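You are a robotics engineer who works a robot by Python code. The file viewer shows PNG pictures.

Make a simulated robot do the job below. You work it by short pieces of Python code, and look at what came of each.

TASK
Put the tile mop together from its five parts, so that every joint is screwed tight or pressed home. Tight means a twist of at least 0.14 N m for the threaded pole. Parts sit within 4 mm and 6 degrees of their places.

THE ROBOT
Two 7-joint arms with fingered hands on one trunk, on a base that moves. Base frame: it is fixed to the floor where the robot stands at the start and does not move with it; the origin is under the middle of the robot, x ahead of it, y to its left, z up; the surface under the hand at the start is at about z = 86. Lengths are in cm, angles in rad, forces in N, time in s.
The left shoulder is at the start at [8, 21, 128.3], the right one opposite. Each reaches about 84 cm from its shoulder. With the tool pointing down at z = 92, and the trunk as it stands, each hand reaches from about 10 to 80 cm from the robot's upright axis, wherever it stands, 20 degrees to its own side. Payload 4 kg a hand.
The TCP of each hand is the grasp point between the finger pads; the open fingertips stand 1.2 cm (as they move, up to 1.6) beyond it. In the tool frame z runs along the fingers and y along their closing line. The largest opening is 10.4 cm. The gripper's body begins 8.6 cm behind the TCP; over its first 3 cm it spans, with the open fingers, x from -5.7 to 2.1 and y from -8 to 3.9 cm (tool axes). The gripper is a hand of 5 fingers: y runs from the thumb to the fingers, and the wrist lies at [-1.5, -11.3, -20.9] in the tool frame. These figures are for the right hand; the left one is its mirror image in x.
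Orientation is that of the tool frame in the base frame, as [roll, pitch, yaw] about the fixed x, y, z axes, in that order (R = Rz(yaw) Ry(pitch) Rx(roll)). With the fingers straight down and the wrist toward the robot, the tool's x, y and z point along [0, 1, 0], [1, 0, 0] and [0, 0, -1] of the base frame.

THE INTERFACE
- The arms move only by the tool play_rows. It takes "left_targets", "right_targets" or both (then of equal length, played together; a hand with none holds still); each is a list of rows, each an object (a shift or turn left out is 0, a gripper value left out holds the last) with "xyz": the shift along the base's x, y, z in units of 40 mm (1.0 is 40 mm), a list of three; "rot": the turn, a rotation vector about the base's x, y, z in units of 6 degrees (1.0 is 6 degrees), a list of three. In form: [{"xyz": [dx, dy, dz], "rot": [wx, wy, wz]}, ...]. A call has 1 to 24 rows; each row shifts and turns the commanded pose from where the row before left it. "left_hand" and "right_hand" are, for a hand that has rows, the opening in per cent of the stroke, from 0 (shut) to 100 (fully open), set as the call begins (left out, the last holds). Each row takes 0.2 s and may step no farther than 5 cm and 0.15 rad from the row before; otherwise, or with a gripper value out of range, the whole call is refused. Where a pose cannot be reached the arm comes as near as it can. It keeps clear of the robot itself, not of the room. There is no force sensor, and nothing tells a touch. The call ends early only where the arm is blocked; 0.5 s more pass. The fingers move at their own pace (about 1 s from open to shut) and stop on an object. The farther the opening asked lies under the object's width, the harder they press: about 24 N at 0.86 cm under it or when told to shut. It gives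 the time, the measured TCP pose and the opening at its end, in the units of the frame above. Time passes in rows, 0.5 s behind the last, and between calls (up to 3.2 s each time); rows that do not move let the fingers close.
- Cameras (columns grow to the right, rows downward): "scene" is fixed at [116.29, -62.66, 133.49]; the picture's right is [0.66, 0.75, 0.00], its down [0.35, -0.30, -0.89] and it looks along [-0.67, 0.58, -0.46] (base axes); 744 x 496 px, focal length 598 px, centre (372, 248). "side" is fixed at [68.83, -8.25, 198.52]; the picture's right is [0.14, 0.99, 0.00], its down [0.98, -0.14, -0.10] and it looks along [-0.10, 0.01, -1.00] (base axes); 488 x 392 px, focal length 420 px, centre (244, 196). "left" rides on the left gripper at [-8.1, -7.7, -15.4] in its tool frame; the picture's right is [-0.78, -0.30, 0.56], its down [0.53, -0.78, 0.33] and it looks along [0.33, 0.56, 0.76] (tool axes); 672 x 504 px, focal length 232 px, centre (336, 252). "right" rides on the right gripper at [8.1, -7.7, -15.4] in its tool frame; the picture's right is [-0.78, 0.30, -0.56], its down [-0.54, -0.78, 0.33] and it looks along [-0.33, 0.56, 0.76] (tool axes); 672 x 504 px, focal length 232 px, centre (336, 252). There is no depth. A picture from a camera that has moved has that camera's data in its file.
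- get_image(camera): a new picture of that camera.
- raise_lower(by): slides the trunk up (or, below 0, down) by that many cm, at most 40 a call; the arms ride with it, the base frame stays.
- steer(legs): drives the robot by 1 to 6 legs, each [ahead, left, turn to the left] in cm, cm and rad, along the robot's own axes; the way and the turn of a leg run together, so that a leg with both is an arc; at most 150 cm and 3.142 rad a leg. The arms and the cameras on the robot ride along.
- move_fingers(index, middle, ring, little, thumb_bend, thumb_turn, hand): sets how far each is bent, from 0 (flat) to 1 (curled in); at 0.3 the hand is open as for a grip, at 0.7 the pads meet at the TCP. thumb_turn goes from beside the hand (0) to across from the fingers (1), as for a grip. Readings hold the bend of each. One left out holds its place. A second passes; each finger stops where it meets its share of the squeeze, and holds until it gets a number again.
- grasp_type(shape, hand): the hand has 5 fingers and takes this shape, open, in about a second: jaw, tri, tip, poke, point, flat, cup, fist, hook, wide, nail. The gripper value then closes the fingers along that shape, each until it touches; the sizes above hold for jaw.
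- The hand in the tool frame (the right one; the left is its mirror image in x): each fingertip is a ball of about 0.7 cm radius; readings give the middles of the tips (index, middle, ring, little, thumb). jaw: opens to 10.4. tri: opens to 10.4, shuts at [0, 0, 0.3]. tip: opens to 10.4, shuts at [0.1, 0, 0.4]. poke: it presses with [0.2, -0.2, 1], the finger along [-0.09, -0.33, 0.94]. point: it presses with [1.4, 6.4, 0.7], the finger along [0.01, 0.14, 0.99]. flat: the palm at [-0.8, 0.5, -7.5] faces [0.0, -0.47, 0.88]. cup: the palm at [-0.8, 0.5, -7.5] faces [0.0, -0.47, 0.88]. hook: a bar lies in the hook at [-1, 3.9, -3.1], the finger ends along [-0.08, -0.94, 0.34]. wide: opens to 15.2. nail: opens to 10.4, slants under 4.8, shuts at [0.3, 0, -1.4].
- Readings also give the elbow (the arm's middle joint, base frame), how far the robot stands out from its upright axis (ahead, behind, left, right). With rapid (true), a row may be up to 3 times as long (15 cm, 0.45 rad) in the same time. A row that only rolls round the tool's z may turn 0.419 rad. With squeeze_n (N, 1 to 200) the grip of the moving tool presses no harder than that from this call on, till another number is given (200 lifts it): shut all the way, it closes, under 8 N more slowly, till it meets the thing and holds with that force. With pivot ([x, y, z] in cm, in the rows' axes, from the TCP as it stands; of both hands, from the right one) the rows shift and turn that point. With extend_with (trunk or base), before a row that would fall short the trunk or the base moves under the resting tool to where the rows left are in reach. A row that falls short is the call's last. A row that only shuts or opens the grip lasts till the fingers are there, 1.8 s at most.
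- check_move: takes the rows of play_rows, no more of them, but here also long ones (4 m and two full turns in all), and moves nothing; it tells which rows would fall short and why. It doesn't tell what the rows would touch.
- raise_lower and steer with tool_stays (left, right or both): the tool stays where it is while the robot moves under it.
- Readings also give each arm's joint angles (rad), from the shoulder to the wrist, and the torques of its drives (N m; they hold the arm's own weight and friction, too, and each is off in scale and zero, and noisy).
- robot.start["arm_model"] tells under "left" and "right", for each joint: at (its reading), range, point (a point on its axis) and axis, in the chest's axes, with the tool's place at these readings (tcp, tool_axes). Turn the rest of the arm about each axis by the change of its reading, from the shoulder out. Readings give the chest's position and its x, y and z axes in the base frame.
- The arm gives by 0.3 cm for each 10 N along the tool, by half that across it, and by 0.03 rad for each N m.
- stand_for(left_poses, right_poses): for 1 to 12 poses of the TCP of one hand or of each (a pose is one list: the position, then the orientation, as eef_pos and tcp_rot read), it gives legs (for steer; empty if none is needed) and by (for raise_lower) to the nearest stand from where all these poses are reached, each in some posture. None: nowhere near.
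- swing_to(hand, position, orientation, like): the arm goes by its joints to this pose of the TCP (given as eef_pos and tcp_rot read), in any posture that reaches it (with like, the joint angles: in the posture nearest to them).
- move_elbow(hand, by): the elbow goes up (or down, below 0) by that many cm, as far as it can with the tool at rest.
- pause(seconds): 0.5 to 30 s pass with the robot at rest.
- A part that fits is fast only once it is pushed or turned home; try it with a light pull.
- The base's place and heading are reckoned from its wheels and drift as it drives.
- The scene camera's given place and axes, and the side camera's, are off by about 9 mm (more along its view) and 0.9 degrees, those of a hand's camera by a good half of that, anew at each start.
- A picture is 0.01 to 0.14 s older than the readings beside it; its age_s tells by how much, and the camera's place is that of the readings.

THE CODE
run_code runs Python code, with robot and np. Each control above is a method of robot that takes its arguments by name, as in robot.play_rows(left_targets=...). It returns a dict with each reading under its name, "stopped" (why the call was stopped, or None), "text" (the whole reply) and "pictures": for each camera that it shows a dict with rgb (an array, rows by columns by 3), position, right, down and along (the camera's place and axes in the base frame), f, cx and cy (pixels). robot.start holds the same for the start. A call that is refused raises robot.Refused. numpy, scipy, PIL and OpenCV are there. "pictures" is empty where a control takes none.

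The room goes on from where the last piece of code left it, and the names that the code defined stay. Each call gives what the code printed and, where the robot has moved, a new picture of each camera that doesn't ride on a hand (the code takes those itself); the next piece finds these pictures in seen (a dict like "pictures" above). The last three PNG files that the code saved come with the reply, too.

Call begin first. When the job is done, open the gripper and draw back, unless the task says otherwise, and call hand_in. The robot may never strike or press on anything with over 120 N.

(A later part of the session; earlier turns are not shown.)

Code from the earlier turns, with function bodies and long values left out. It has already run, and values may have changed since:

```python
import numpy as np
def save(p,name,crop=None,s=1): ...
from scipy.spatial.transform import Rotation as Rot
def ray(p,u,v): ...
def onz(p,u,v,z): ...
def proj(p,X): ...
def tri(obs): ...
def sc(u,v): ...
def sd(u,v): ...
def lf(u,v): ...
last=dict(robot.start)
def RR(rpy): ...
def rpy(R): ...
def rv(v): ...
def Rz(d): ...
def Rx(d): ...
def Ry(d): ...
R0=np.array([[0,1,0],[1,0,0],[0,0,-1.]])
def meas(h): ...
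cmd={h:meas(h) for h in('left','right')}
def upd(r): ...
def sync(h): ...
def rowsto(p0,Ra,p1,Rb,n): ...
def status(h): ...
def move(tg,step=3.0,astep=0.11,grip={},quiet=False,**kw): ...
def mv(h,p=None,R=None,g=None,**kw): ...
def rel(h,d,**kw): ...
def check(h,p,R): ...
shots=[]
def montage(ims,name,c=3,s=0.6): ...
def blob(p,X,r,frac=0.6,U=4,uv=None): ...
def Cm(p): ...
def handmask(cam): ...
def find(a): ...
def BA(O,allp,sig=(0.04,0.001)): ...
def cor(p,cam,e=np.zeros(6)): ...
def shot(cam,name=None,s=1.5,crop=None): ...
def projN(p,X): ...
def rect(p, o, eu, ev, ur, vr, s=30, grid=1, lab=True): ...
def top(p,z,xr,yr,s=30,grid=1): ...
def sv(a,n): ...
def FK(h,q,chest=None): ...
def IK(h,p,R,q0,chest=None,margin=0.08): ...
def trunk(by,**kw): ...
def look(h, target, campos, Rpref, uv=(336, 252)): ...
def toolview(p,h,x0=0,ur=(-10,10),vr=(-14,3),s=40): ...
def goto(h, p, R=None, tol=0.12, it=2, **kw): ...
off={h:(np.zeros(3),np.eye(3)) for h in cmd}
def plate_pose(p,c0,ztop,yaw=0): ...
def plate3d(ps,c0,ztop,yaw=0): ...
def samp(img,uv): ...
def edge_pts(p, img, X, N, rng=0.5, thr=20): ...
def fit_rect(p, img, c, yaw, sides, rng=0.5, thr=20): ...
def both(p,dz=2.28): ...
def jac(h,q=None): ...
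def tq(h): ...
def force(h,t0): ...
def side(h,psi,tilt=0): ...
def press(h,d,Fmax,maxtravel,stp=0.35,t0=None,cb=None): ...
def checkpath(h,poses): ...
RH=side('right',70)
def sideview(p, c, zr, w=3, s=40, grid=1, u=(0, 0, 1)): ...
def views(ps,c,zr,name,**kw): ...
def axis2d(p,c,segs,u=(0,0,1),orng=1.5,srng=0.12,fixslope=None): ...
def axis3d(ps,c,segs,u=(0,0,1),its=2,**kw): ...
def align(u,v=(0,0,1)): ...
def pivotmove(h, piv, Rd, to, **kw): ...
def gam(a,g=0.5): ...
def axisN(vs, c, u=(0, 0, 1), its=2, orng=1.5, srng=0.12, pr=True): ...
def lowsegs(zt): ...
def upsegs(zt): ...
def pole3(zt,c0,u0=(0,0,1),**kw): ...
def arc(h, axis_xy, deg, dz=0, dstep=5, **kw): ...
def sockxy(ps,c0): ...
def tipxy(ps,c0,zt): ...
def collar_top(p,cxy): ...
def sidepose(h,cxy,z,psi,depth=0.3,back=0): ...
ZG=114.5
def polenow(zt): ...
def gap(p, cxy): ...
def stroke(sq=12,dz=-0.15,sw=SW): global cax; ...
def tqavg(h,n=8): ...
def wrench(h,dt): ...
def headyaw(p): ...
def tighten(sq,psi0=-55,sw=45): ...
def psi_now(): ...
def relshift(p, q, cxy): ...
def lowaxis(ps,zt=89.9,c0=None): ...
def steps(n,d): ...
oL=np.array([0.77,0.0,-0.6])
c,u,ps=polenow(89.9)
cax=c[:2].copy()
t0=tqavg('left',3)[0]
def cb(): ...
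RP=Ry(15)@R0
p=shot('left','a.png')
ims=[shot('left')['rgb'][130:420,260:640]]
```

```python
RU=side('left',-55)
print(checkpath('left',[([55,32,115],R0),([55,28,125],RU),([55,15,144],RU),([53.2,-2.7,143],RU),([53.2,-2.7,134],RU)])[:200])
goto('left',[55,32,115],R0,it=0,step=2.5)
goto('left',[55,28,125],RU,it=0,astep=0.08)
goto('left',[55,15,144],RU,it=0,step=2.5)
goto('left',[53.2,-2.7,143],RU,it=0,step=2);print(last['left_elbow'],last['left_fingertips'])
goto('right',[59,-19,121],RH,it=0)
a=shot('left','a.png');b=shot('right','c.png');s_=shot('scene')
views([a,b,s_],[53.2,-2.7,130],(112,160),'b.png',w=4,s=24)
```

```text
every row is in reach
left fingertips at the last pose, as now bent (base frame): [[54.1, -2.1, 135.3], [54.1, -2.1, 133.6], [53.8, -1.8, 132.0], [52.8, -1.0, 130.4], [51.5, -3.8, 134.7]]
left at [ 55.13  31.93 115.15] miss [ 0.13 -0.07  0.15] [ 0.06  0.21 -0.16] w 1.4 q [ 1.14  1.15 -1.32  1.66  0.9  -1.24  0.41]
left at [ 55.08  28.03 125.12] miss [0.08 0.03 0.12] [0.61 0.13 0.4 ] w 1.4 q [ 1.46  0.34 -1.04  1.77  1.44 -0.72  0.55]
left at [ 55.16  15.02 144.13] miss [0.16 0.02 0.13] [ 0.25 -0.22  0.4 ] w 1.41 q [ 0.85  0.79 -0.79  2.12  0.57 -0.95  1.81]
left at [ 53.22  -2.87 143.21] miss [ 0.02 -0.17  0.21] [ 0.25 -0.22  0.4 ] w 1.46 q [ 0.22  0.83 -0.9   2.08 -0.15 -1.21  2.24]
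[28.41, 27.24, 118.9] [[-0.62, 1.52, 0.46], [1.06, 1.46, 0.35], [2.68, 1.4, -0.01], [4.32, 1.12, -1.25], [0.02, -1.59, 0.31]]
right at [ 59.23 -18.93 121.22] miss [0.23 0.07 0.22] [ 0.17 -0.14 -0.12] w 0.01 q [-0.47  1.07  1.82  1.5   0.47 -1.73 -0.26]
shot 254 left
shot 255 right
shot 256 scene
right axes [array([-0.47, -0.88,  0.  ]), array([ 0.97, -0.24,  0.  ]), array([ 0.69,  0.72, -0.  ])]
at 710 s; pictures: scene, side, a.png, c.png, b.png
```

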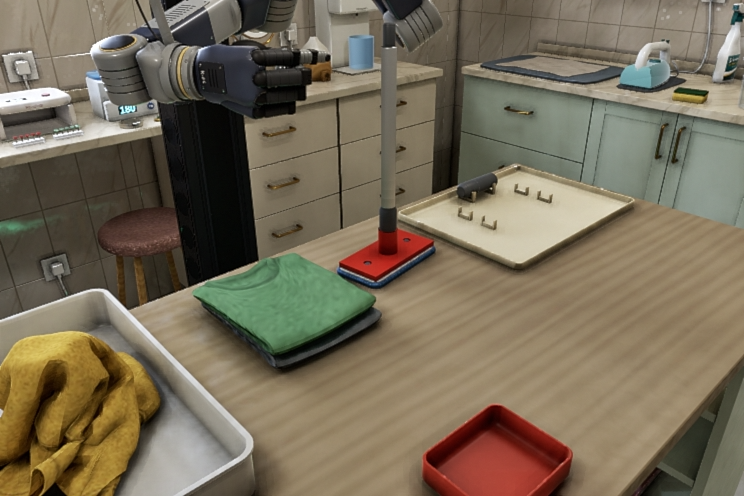

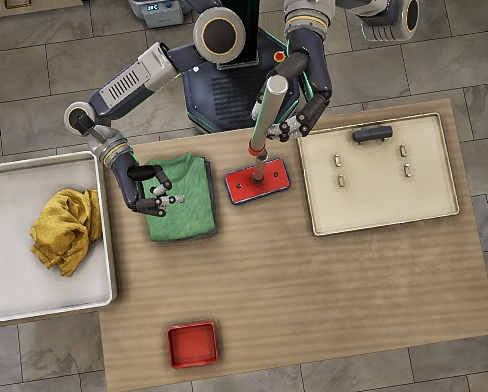

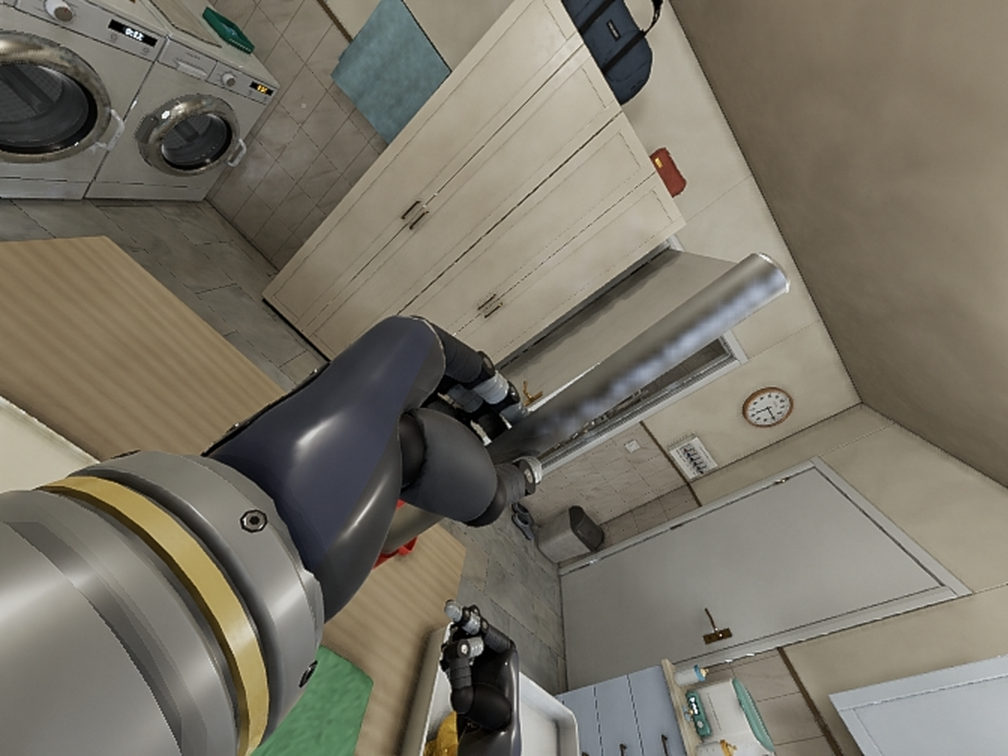

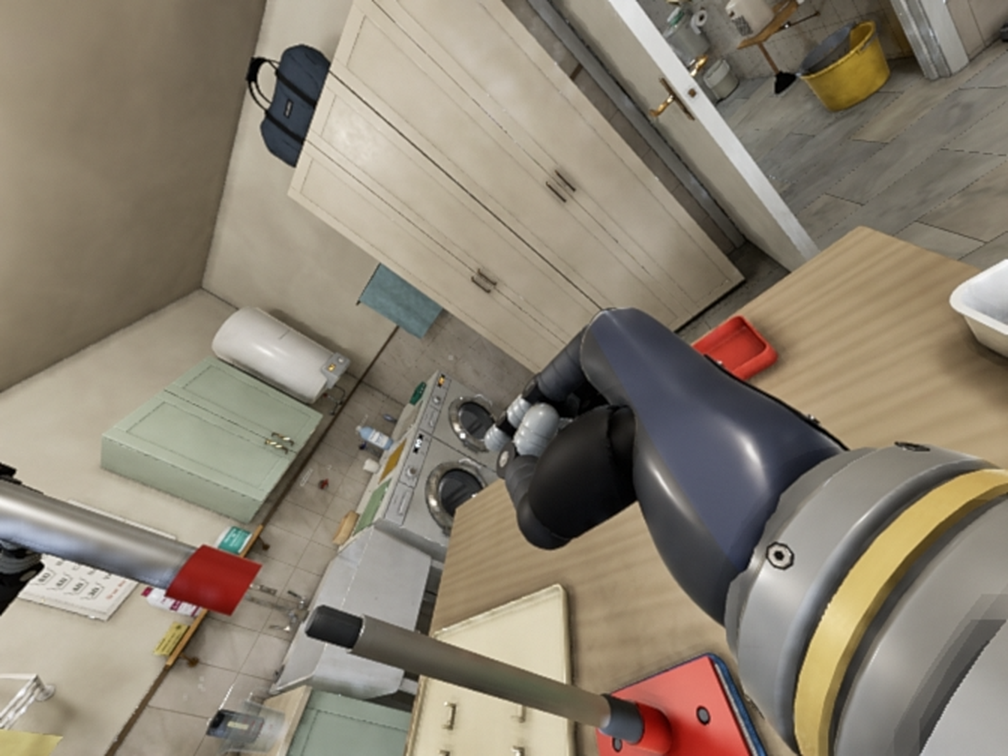

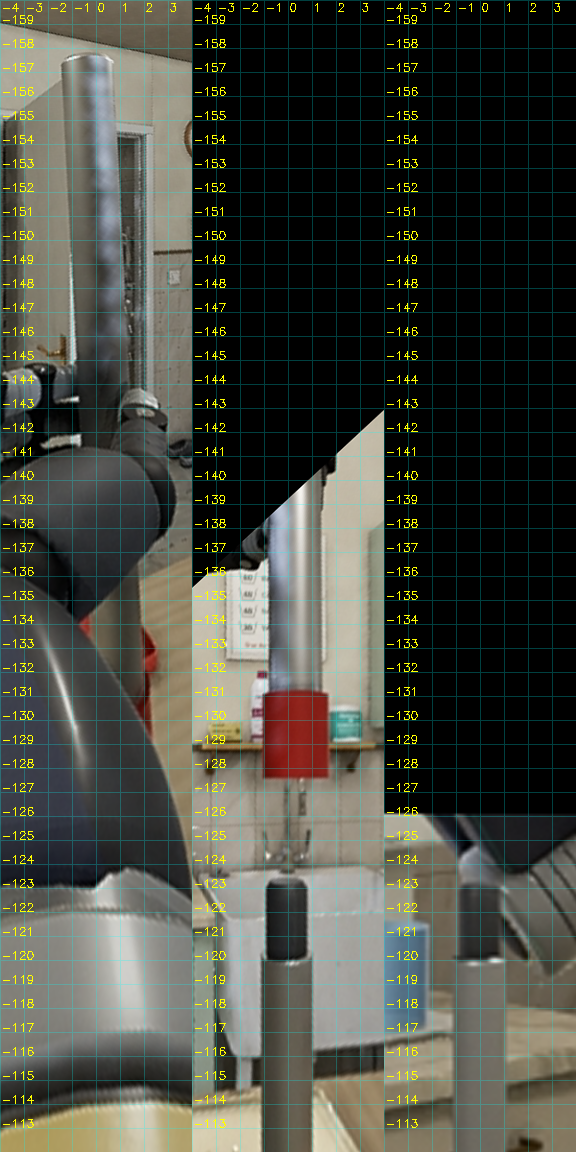

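```python
def upaxis(a,b,zb,c0,u0=(0,0,1),**kw):
    return axisN([(a,[(zb+18.5,zb+29,1.1)],1),(b,[(zb+.3,zb+3.1,1.33),(zb+3.8,zb+10,1.1)],1)],[c0[0],c0[1],zb],u0,**kw)
def lowtop(b,s_,c0):
    return axisN([(b,[(105,119.6,1.1),(120.4,122.7,.88)],1),(s_,[(96.5,119.6,1.1),(120.4,122.5,.88)],1)],[c0[0],c0[1],123],orng=.7,srng=.02)
cu,uu=upaxis(a,b,127.7,[53.3,-3.7],(0,0.05,1));cl,ul=lowtop(b,s_,[53.2,-2.7])
pivotmove('left',cu,align(uu),np.r_[cl[:2],124.0],step=1)
goto('right',[60,-14,119],side('right',80),it=0)
a=shot('left');b=shot('right');s_=shot('scene')
cu,uu=upaxis(a,b,124,cl,orng=.7,srng=.04);cl,ul=lowtop(b,s_,cl)
def reloff(ps,c0,segU,segL):
    A=[];B=[]
    for p in ps:
        e,o1,_=axis2d(p,np.r_[c0[:2],123],segU,orng=.8,fixslope=0);_,o2,_=axis2d(p,np.r_[c0[:2],123],segL,orng=.8,fixslope=0);A.append(e[:2]);B.append(o2-o1)
    d=np.linalg.solve(A,B);print('per view',np.array(B),'move by',d);return d
d=reloff([b,s_],cl,[(124.1,125.9,1.33)],[(116,119.6,1.1),(120.4,122.7,.88)])
views([a,b,s_],cl,(114,134),'b.png',w=4,s=45)
```

```text
axis [ 53.22  -4.04 127.7 ] tilt deg [0.38 3.18] resid [-0.  0. -0. -0.]
axis [ 53.16  -2.7  123.  ] tilt deg [-0.06 -0.02] resid [0. 0. 0. 0.]
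left pos [ 53.14  -2.23 139.63] err [-0.45  0.    0.96] roterr [ 0.28 -0.31  0.09] w 1.46 q [ 0.31  0.72 -0.98  2.09 -0.2  -1.12  2.19] tq [ 0.46  8.79  2.94  4.17 -0.78  1.19 -0.04]
right at [ 60.12 -13.81 119.05] miss [0.12 0.19 0.05] [ 0.08 -0.38  0.19] w 0.01 q [-0.47  1.04  1.76  1.32  0.46 -1.72 -0.3 ]
shot 257 left
shot 258 right
shot 259 scene
axis [ 53.35  -2.47 124.  ] tilt deg [-0.13 -0.51] resid [-0. -0. -0. -0.]
axis [ 53.22  -2.78 123.  ] tilt deg [-0.17  0.01] resid [-0. -0.  0. -0.]
per view [-0.07 -0.28] move by [-0.11 -0.28]
right axes [array([-0.48, -0.88,  0.  ]), array([ 0.99, -0.14,  0.  ]), array([ 0.69,  0.72, -0.  ])]
at 712 s; pictures: scene, side, b.png
```

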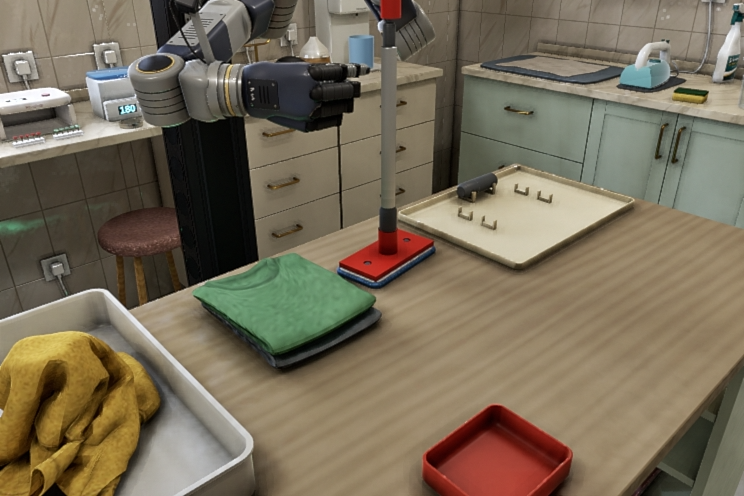

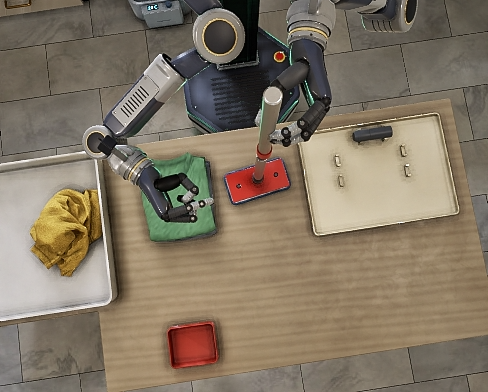

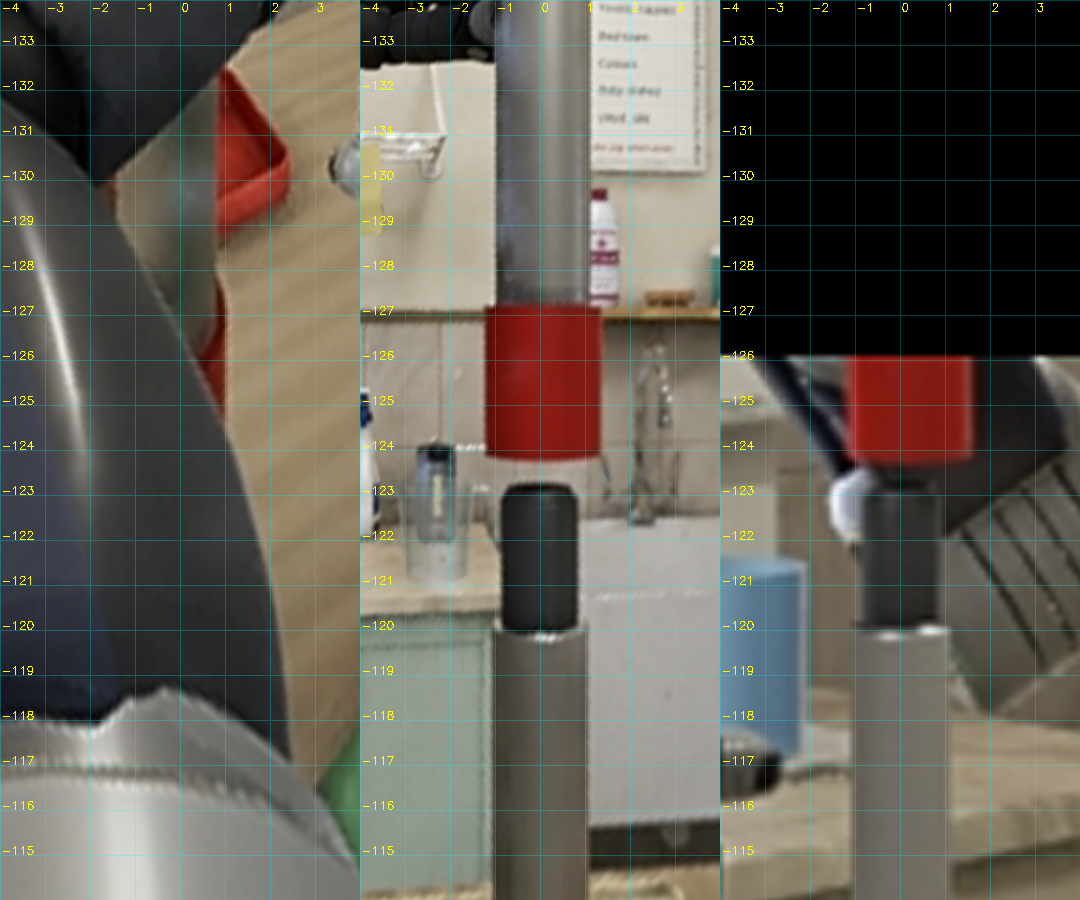

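```python
for k in range(2):
    rel('left',np.r_[d*0.9,-0.2 if k==0 else 0])
    b=shot('right');s_=shot('scene')
    d=reloff([b,s_],cl,[(123.9,125.9,1.33)],[(116,119.6,1.1),(120.4,122.7,.88)])
    if np.linalg.norm(d)<0.11: break
ims=[]
def cb(): ims.append(sideview(shot('right'),cl,(117,128),w=2.5,s=40,grid=1)[0])
cb();t0=tqavg('left',2)[0]
if np.linalg.norm(d)<0.15: tr=press('left',[0,0,-1],7,4.0,0.4,t0=t0,cb=cb)
montage(ims,'a.png',6,1)
```

```text
left pos [ 53.02  -2.59 139.27] err [-0.47 -0.1   0.8 ] roterr [ 0.28 -0.31  0.21] w 1.46 q [ 0.3   0.71 -0.99  2.09 -0.22 -1.11  2.2 ] tq [-0.23  8.83  2.62  3.79 -0.87  1.18 -0.02]
shot 260 right
shot 261 scene
per view [ 0.03 -0.04] move by [ 0.02 -0.07]
shot 262 right
  0.40 [ 52.91  -2.44 138.9 ] F [ 0.01 -0.24  0.06] 1.46
shot 263 right
  0.80 [ 52.96  -2.43 138.6 ] F [-0.58  0.36 -0.02] 1.46
shot 264 right
  1.20 [ 52.87  -2.42 138.14] F [-1.03  0.22 -0.57] 1.47
shot 265 right
  1.60 [ 52.97  -2.44 137.68] F [-1.53  0.5  -0.14] 1.47
shot 266 right
  2.00 [ 52.92  -2.41 137.44] F [-3.84  1.33 -0.85] 1.47
shot 267 right
  2.40 [ 52.94  -2.45 136.93] F [-3.    0.96 -0.42] 1.47
shot 268 right
  2.80 [ 53.02  -2.4  136.59] F [-2.53  1.1  -0.48] 1.38
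shot 269 right
  3.20 [ 52.96  -2.48 136.2 ] F [-4.64  1.87 -0.92] 1.38
shot 270 right
  3.60 [ 52.94  -2.42 135.75] F [-3.16  1.09 -0.19] 1.38
shot 271 right
  4.00 [ 53.    -2.22 135.74] F [-3.6   0.88 -7.89] 1.38
shot 272 right
at 723 s; pictures: scene, side, a.png
```

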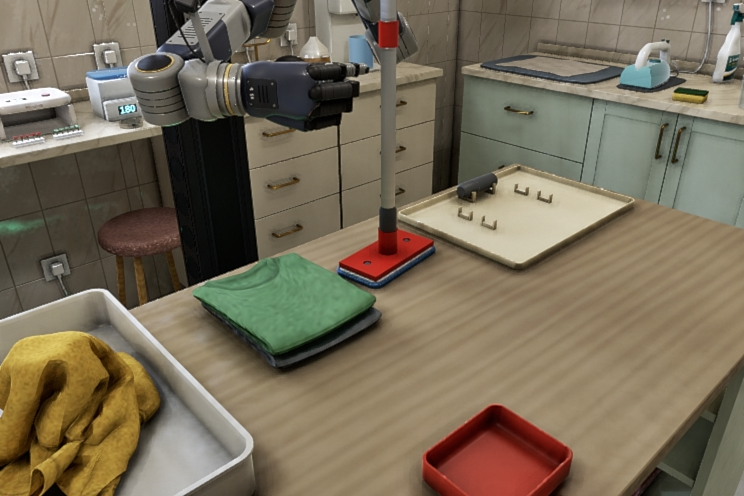

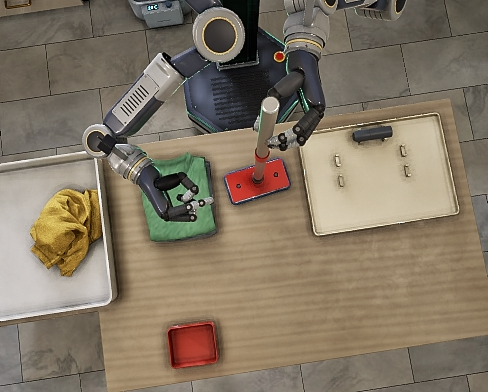

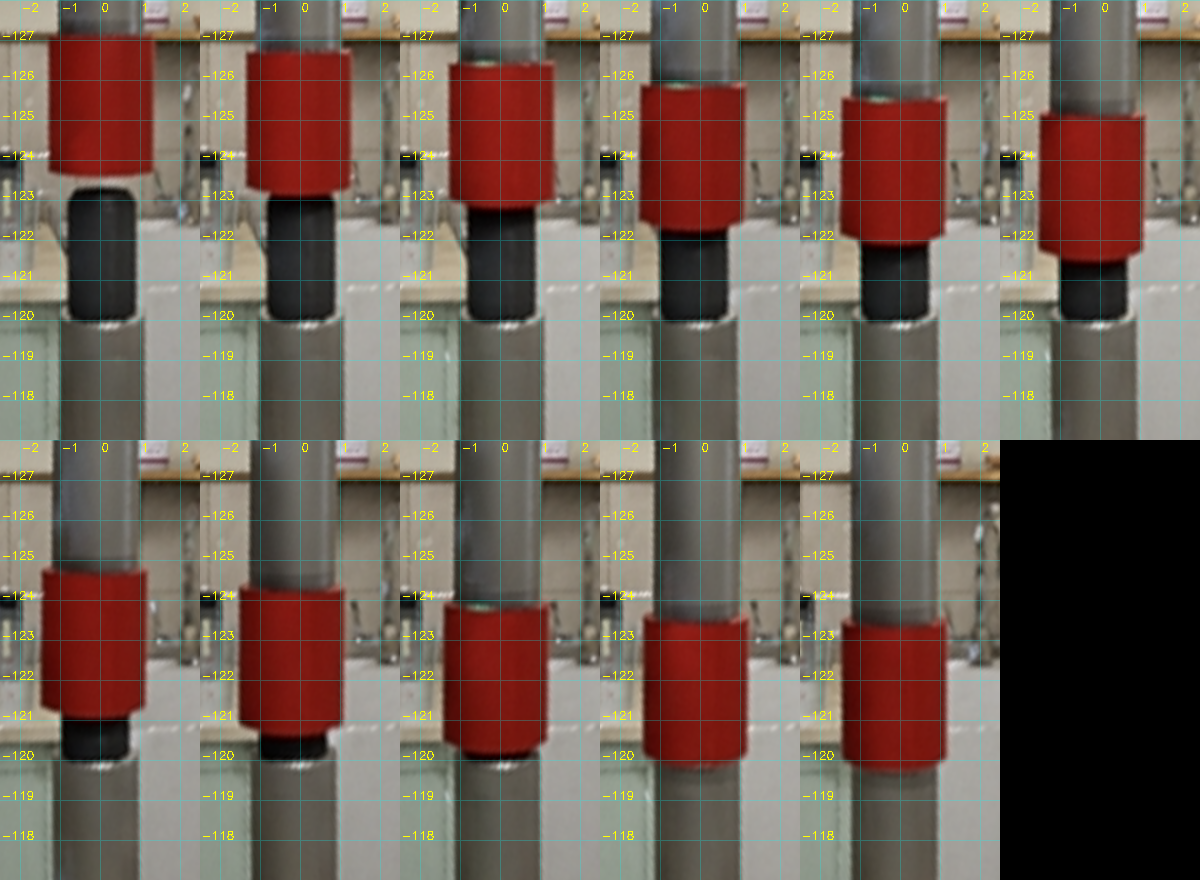

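```python
ims=[]
def cb():
    p=shot('right');ims.append(np.vstack([sideview(p,cl,(117,126),w=2.5,s=40,grid=1)[0],sideview(shot('scene'),cl,(83,96),w=8.33,s=12,grid=0)[0][:,:200]]))
rel('left',[0.15,0,0],quiet=True)
tr=press('left',[0,0,-1],19,1.6,0.3,t0=t0,cb=cb);status('left');print(last['left_fingertips'])
up=meas('left')[0][2]-0.85-cmd['left'][0][2]
rel('left',[0,0,up],step=0.3);print(force('left',t0));cb()
for i in range(2):
    rel('left',[0,0,0.45],step=0.15);print(force('left',t0));cb()
montage(ims,'a.png',7,1)
```

```text
0.30 [ 52.95  -2.11 135.6 ] F [ -2.76   0.21 -11.4 ] 1.39
shot 273 right
shot 274 scene
  0.60 [ 52.87  -2.27 135.53] F [ -3.49   0.54 -15.2 ] 1.42
shot 275 right
shot 276 scene
  0.90 [ 52.93  -2.29 135.32] F [ -4.98   0.99 -18.73] 1.42
shot 277 right
shot 278 scene
  1.20 [ 53.08  -2.38 134.87] F [ -7.06   1.84 -14.44] 1.43
shot 279 right
shot 280 scene
  1.50 [ 52.94  -2.22 134.66] F [ -6.39   1.33 -16.79] 1.42
shot 281 right
shot 282 scene
  1.80 [ 52.81  -2.3  134.51] F [ -6.48   1.5  -19.26] 1.43
shot 283 right
shot 284 scene
left pos [ 52.81  -2.3  134.51] err [-0.83  0.19  1.84] roterr [ 0.05 -1.49  0.23] w 1.43 q [ 0.4   0.5  -1.09  2.05 -0.38 -0.9   2.2 ] tq [-0.02  1.05 -2.01 -2.26  1.29 -1.87 -0.62]
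[[-0.62, 1.55, 0.36], [1.17, 1.53, 0.44], [2.64, 1.25, -0.05], [4.32, 1.12, -1.25], [-0.59, -1.47, 0.32]]
left pos [ 53.1   -2.4  134.67] err [-0.54  0.09  1.01] roterr [ 0.27 -0.34  0.26] w 1.42 q [ 0.39  0.54 -1.08  2.06 -0.35 -0.94  2.2 ] tq [-0.56  7.77  2.12  4.22 -0.44  0.9  -0.01]
[-4.21  1.18 -2.14]
shot 285 right
shot 286 scene
left pos [ 53.04  -2.52 134.96] err [-0.6  -0.03  0.85] roterr [ 0.35 -0.23  0.21] w 1.42 q [ 0.38  0.55 -1.07  2.06 -0.34 -0.96  2.21] tq [ 0.08  8.99  2.88  6.   -1.04  1.58  0.04]
[-5.19  2.52  1.85]
shot 287 right
shot 288 scene
left pos [ 53.18  -2.41 135.55] err [-0.46  0.08  0.99] roterr [ 0.35 -0.23  0.1 ] w 1.42 q [ 0.37  0.57 -1.06  2.07 -0.32 -0.98  2.2 ] tq [-0.13  9.29  3.02  5.5  -0.95  1.47  0.05]
[-3.67  1.66  1.49]
shot 289 right
shot 290 scene
at 732 s; pictures: scene, side, a.png
```

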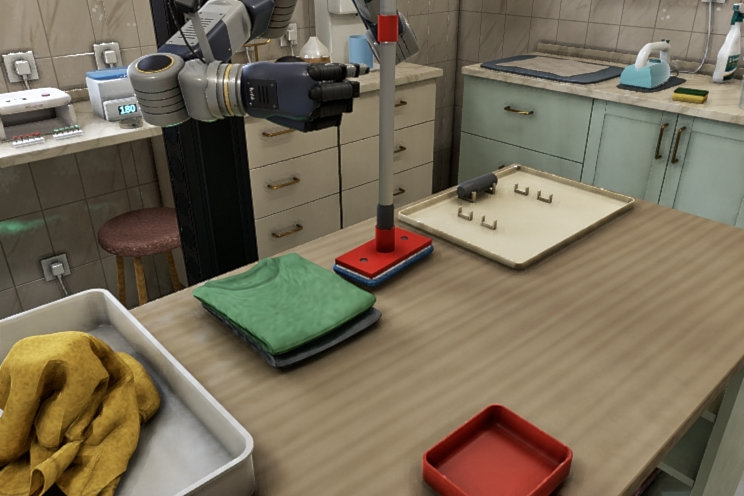

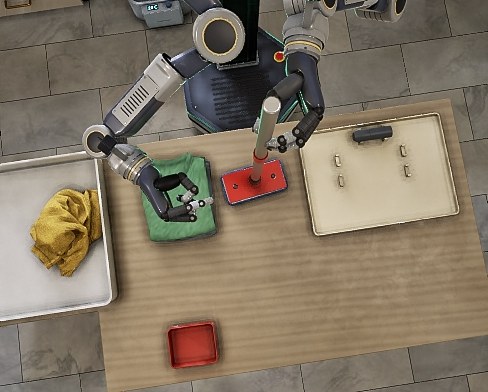

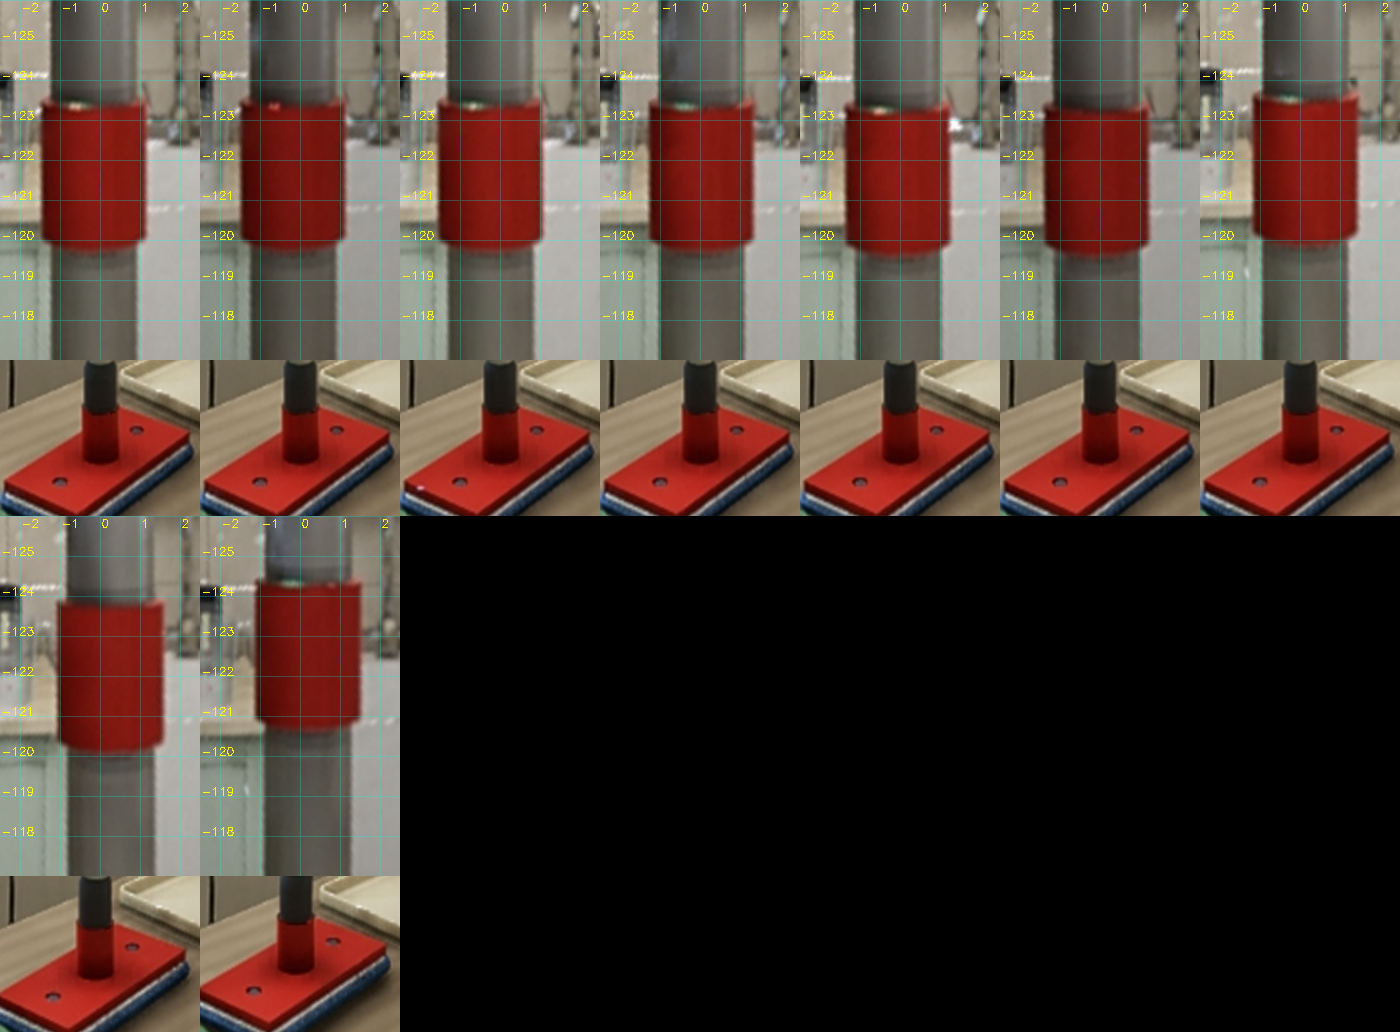

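```python
rel('left',[-0.15,-0.1,-0.95],step=0.2);print(force('left',t0))
mv('left',g=0,squeeze_n=4,quiet=True)
mv('left',g=30,quiet=True);upd(robot.pause(seconds=1.5));status('left')
def mopaxis(c0):
    b=shot('right');s_=shot('scene')
    return axisN([(b,[(105,119.6,1.1),(120.3,123,1.33),(123.8,130,1.1)],1),(s_,[(92.3,95.3,1.37),(96.5,119.6,1.1),(120.3,123,1.33)],1)],[c0[0],c0[1],120],orng=1.0,srng=.04),b,s_
(c,u),b,s_=mopaxis(cl);a=shot('left')
views([a,b,s_],c,(84,152),'b.png',w=5,s=17)
```

```text
left pos [ 52.81  -2.5  134.66] err [-0.68  0.09  1.05] roterr [ 0.28 -0.65  0.03] w 1.43 q [ 0.39  0.52 -1.08  2.06 -0.36 -0.94  2.2 ] tq [ 0.51  6.51  1.86  3.5  -0.55  0.53 -0.04]
[-4.27  2.74 -3.55]
left pos [ 53.02  -2.56 134.55] err [-0.47  0.03  0.94] roterr [ 0.16 -0.3   0.15] w 2.89 q [ 0.39  0.52 -1.08  2.06 -0.35 -0.94  2.2 ] tq [-0.05  7.65  2.05  4.83 -0.7   1.04 -0.07]
shot 291 right
shot 292 scene
axis [ 53.12  -3.47 120.  ] tilt deg [-0.12 -0.04] resid [-0. -0.  0. -0.]
shot 293 left
right axes [array([-0.5 , -0.87,  0.  ]), array([ 0.99, -0.15,  0.  ]), array([ 0.68,  0.73, -0.  ])]
at 737 s; pictures: scene, side, b.png
```

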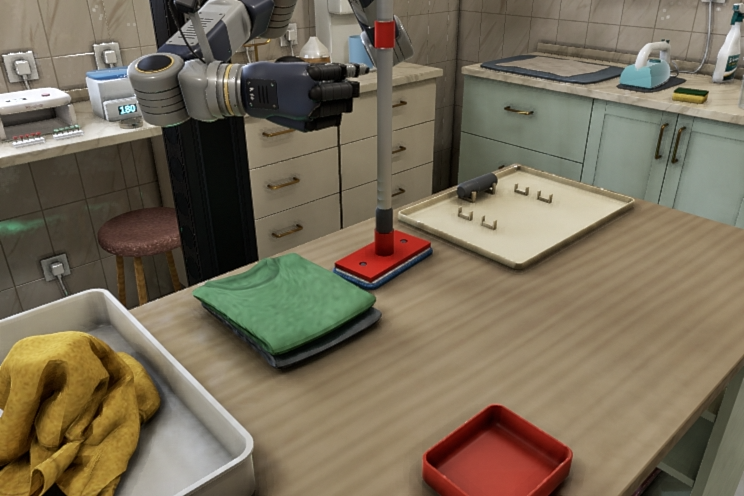

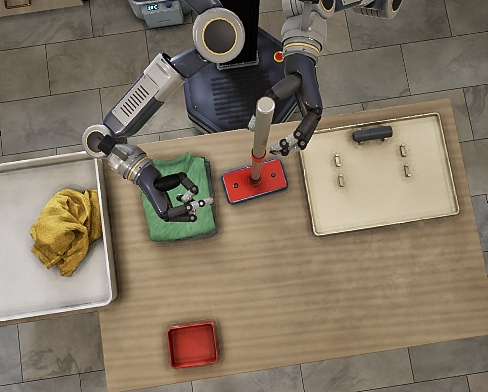

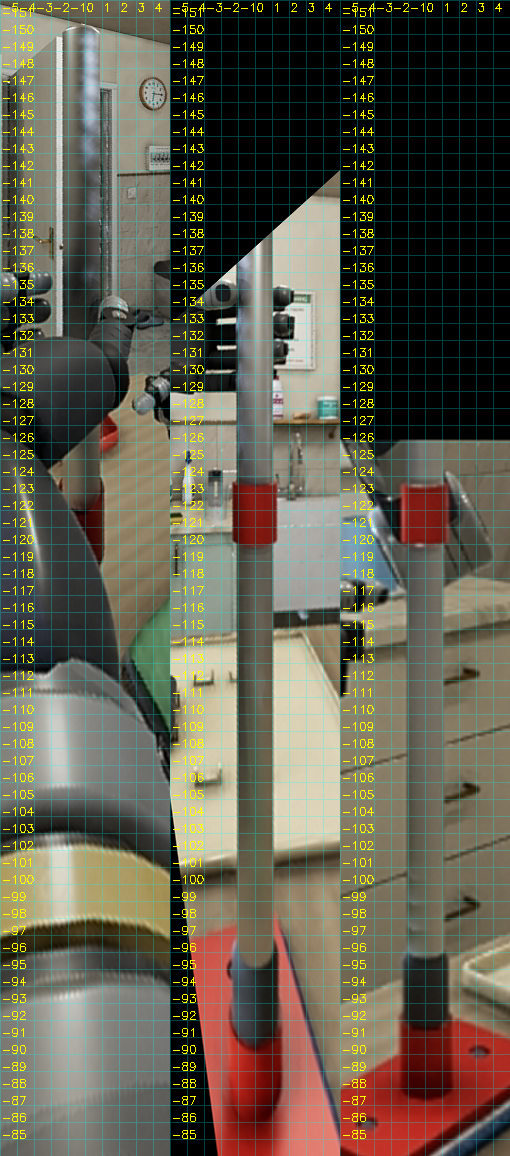

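```python
cm=c.copy()
mv('left',g=60,quiet=True);upd(robot.pause(seconds=0.5))
rel('left',-9*cmd['left'][1][:,2],step=1.5,quiet=True)
print(checkpath('left',[([54,24,125],RU),([50,29,108],RP),([45.7,28.6,93],RP),([45.7,28.6,89],RP)])[:200])
goto('left',[54,24,125],RU,it=0)
goto('left',[50,29,108],RP,it=0)
goto('left',[45.7,28.6,94],RP,it=1,g=39,step=2)
p=shot('left','a.png');print(last['left_fingertips'],last['left_elbow'])
sv(np.vstack([top(q,88.85,(40,50),(22,38),60) for q in(p,shots[250])]),'b.png')
```

```text
every row is in reach
left fingertips at the last pose, as now bent (base frame): [[48.7, 28.0, 88.5], [48.7, 29.7, 88.5], [48.9, 31.4, 88.9], [49.4, 32.8, 90.0], [41.3, 28.6, 90.6]]
left at [ 54.01  24.26 125.13] miss [0.01 0.26 0.13] [ 0.48 -0.15  0.17] w 6.44 q [ 1.65  0.94 -1.82  1.87  0.98  0.01  1.48]
left at [ 52.09  26.43 116.83] miss [ 2.09 -2.57  8.83] [-41.39 -19.64  19.54] w 6.44 q [ 1.28  1.8  -2.15  1.77 -0.09  0.1   2.75]
large error [-2.06  2.62 -8.7 ]
left at [ 47.76  25.98 102.7 ] miss [ 2.06 -2.62  8.7 ] [-41.5  -19.65  19.55] w 4.07 q [ 1.42  1.31 -2.24  1.64 -0.26  0.04  2.44]
shot 294 left
[[-0.61, 2.7, 0.38], [1.08, 2.72, 0.38], [2.77, 2.8, 0.03], [4.16, 2.97, -1.18], [0.09, -2.78, 0.3]] [10.69, 50.25, 133.85]
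at 749 s; pictures: scene, side, a.png, b.png
```

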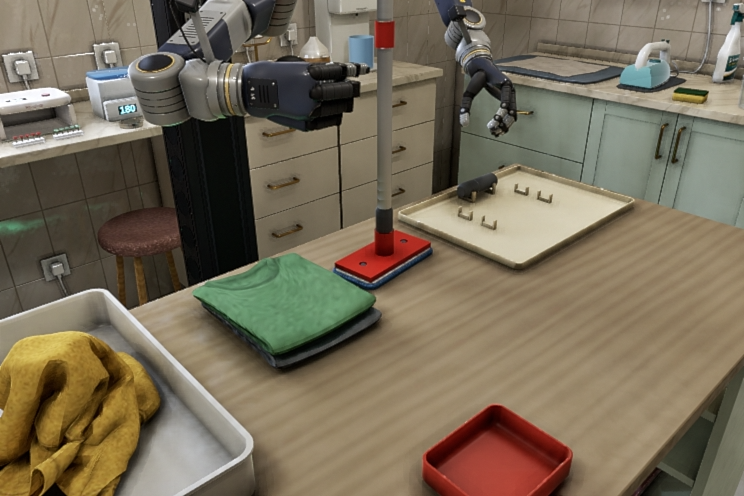

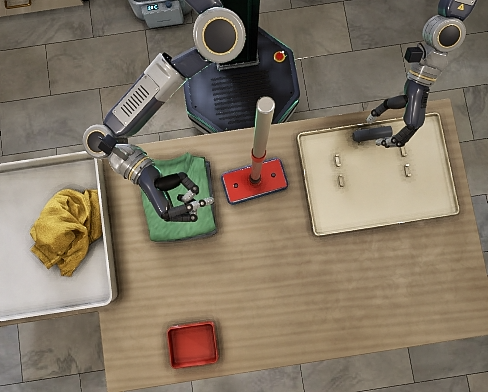

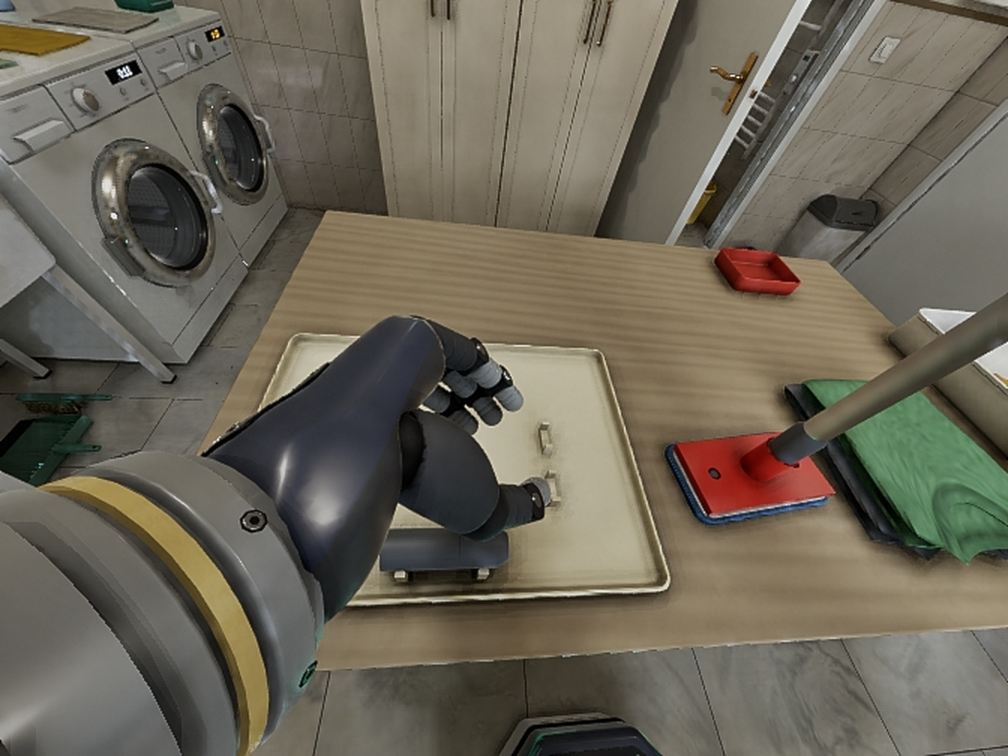

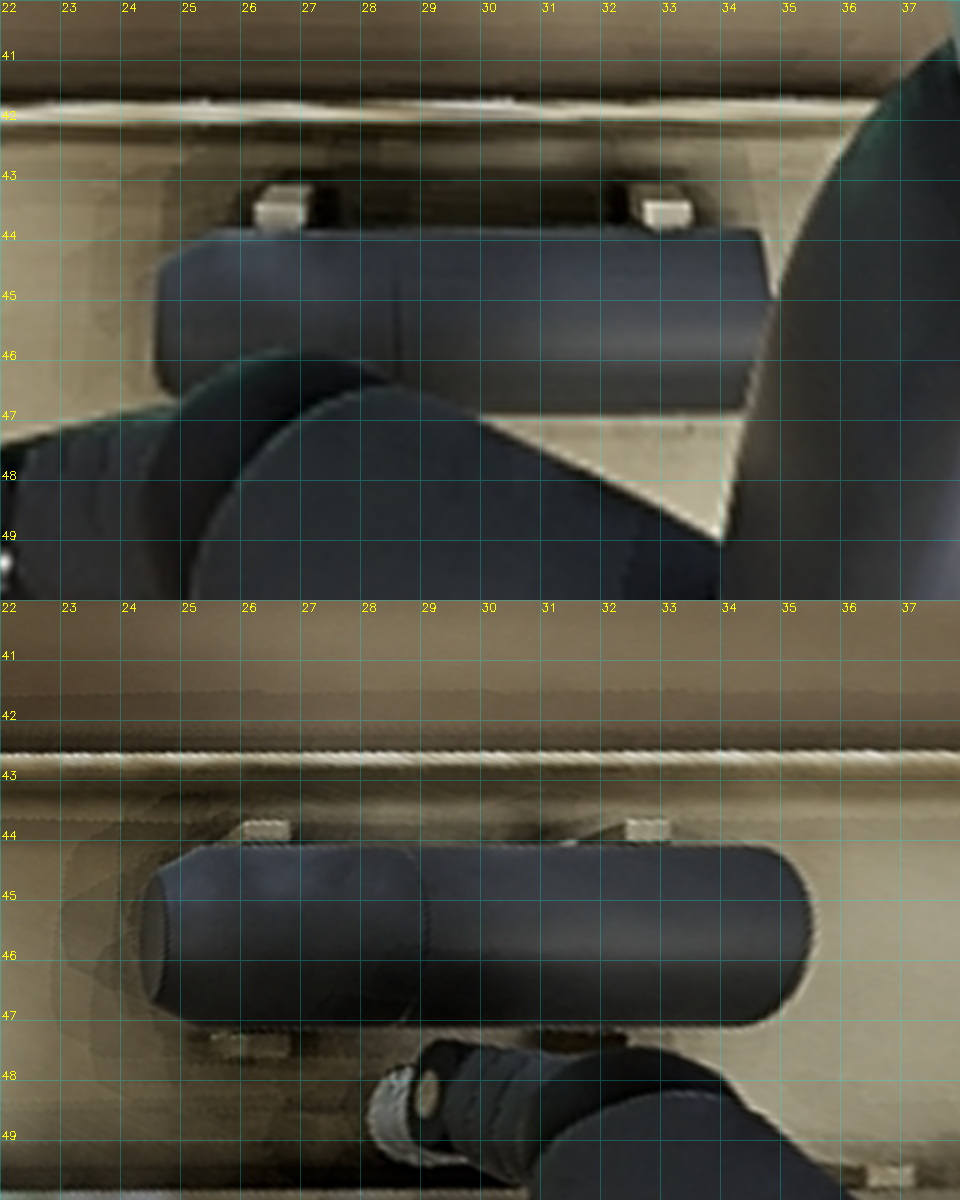

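```python
sync('left');off['left']=(np.zeros(3),np.eye(3))
_move=move
def move(tg,**kw):
    ok=_move(tg,**kw)
    for h in tg:
        p,R=meas(h);e=np.linalg.norm(p-cmd[h][0]);er=np.degrees(Rot.from_matrix(R@cmd[h][1].T).magnitude())
        if not ok or e>4.0 or er>5:
            print(last['text'][:500]);sync(h);off[h]=(np.zeros(3),np.eye(3));raise RuntimeError('fell short %s %.1f cm %.1f deg'%(h,e,er))
    return ok
mv('left',[50,42,112],None)
q0=np.array(last['left_joint angles'])
q1,e=IK('left',np.array([50,42,108.]),RP,np.array([0.9,0.7,-0.8,1.6,0.5,-1.6,0.1]));print(q1,e)
for s_ in np.linspace(0,1,7):
    p_,R_,J_=FK('left',q0+(q1-q0)*s_);print(p_,'cam',p_+R_@[-8.1,-7.7,-15.4],'elbow',J_[3])
```

```text
left pos [ 50.04  42.15 111.91] err [ 0.04  0.15 -0.09] roterr [ 0.08  0.15 -0.12] w 4.07 q [ 1.47  1.6  -2.13  1.33 -0.16  0.58  2.54] tq [-0.32 12.88  5.16 -0.16  0.64 -0.06 -0.05]
[ 1.01  0.8  -0.74  1.39  0.63 -1.6  -0.18] 8.339970873644702e-05
[ 49.83  42.11 112.21] cam [ 41.22  44.81 128.96] elbow [  9.37  51.15 141.77]
[ 60.37  42.44 117.82] cam [ 45.93  40.26 130.03] elbow [ 11.47  50.95 137.34]
[ 65.84  45.42 122.07] cam [ 50.83  37.67 130.82] elbow [ 13.49  49.95 132.93]
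[ 66.47  48.97 122.07] cam [ 54.42  37.01 130.64] elbow [ 15.27  48.18 128.67]
[ 63.29  50.12 117.89] cam [ 55.17  36.79 128.76] elbow [ 16.66  45.71 124.65]
[ 57.45  47.43 112.22] cam [ 52.4   35.54 126.18] elbow [ 17.55  42.67 121.  ]
[ 50.  42. 108.] cam [ 46.55  33.9  124.87] elbow [ 17.85  39.22 117.79]
at 750 s; pictures: scene, side
```

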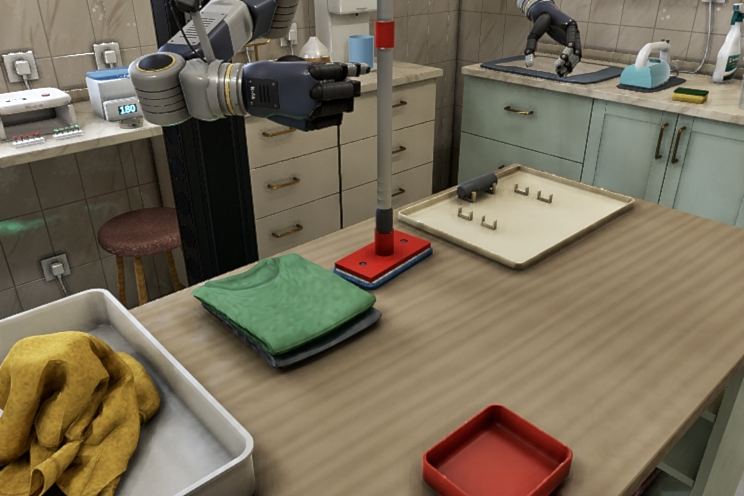

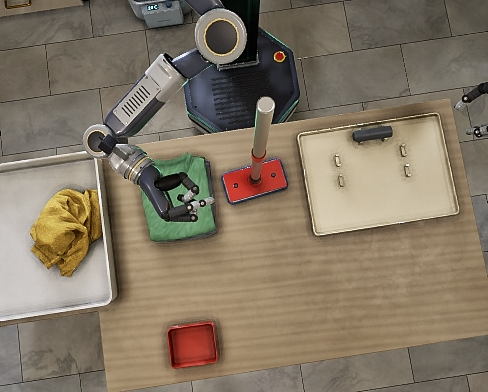

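```python
upd(robot.swing_to(hand='left',position=[50,42,108],orientation=list(map(float,rpy(RP))),like=list(map(float,q1))));sync('left');status('left')
goto('left',[47,30,102],RP,it=0)
goto('left',[45.65,28.7,94],RP,it=1,step=2)
p=shot('left','a.png');print(last['left_fingertips'],last['left_elbow'])
sv(np.vstack([top(q,88.85,(40,50),(22,38),60) for q in(p,)]),'b.png')
```

```text
left pos [ 49.98  41.97 107.84] err [0. 0. 0.] roterr [0. 0. 0.] w 4.07 q [ 1.02  0.8  -0.75  1.4   0.64 -1.61 -0.18] tq [-0.44 12.81  2.66  4.87  0.09  0.66  0.05]
left at [ 47.03  29.91 101.99] miss [ 0.03 -0.09 -0.01] [0.11 0.05 0.13] w 4.07 q [ 0.99  0.48 -0.91  1.65  0.39 -1.54  0.01]
left at [45.76 28.67 94.11] miss [ 0.11 -0.03  0.11] [0.11 0.05 0.13] w 4.07 q [ 1.04  0.29 -0.95  1.54  0.27 -1.32 -0.07]
shot 295 left
[[-0.61, 2.7, 0.38], [1.08, 2.72, 0.38], [2.77, 2.8, 0.03], [4.16, 2.97, -1.18], [0.09, -2.78, 0.3]] [10.13, 28.39, 111.32]
at 758 s; pictures: scene, side, a.png, b.png
```

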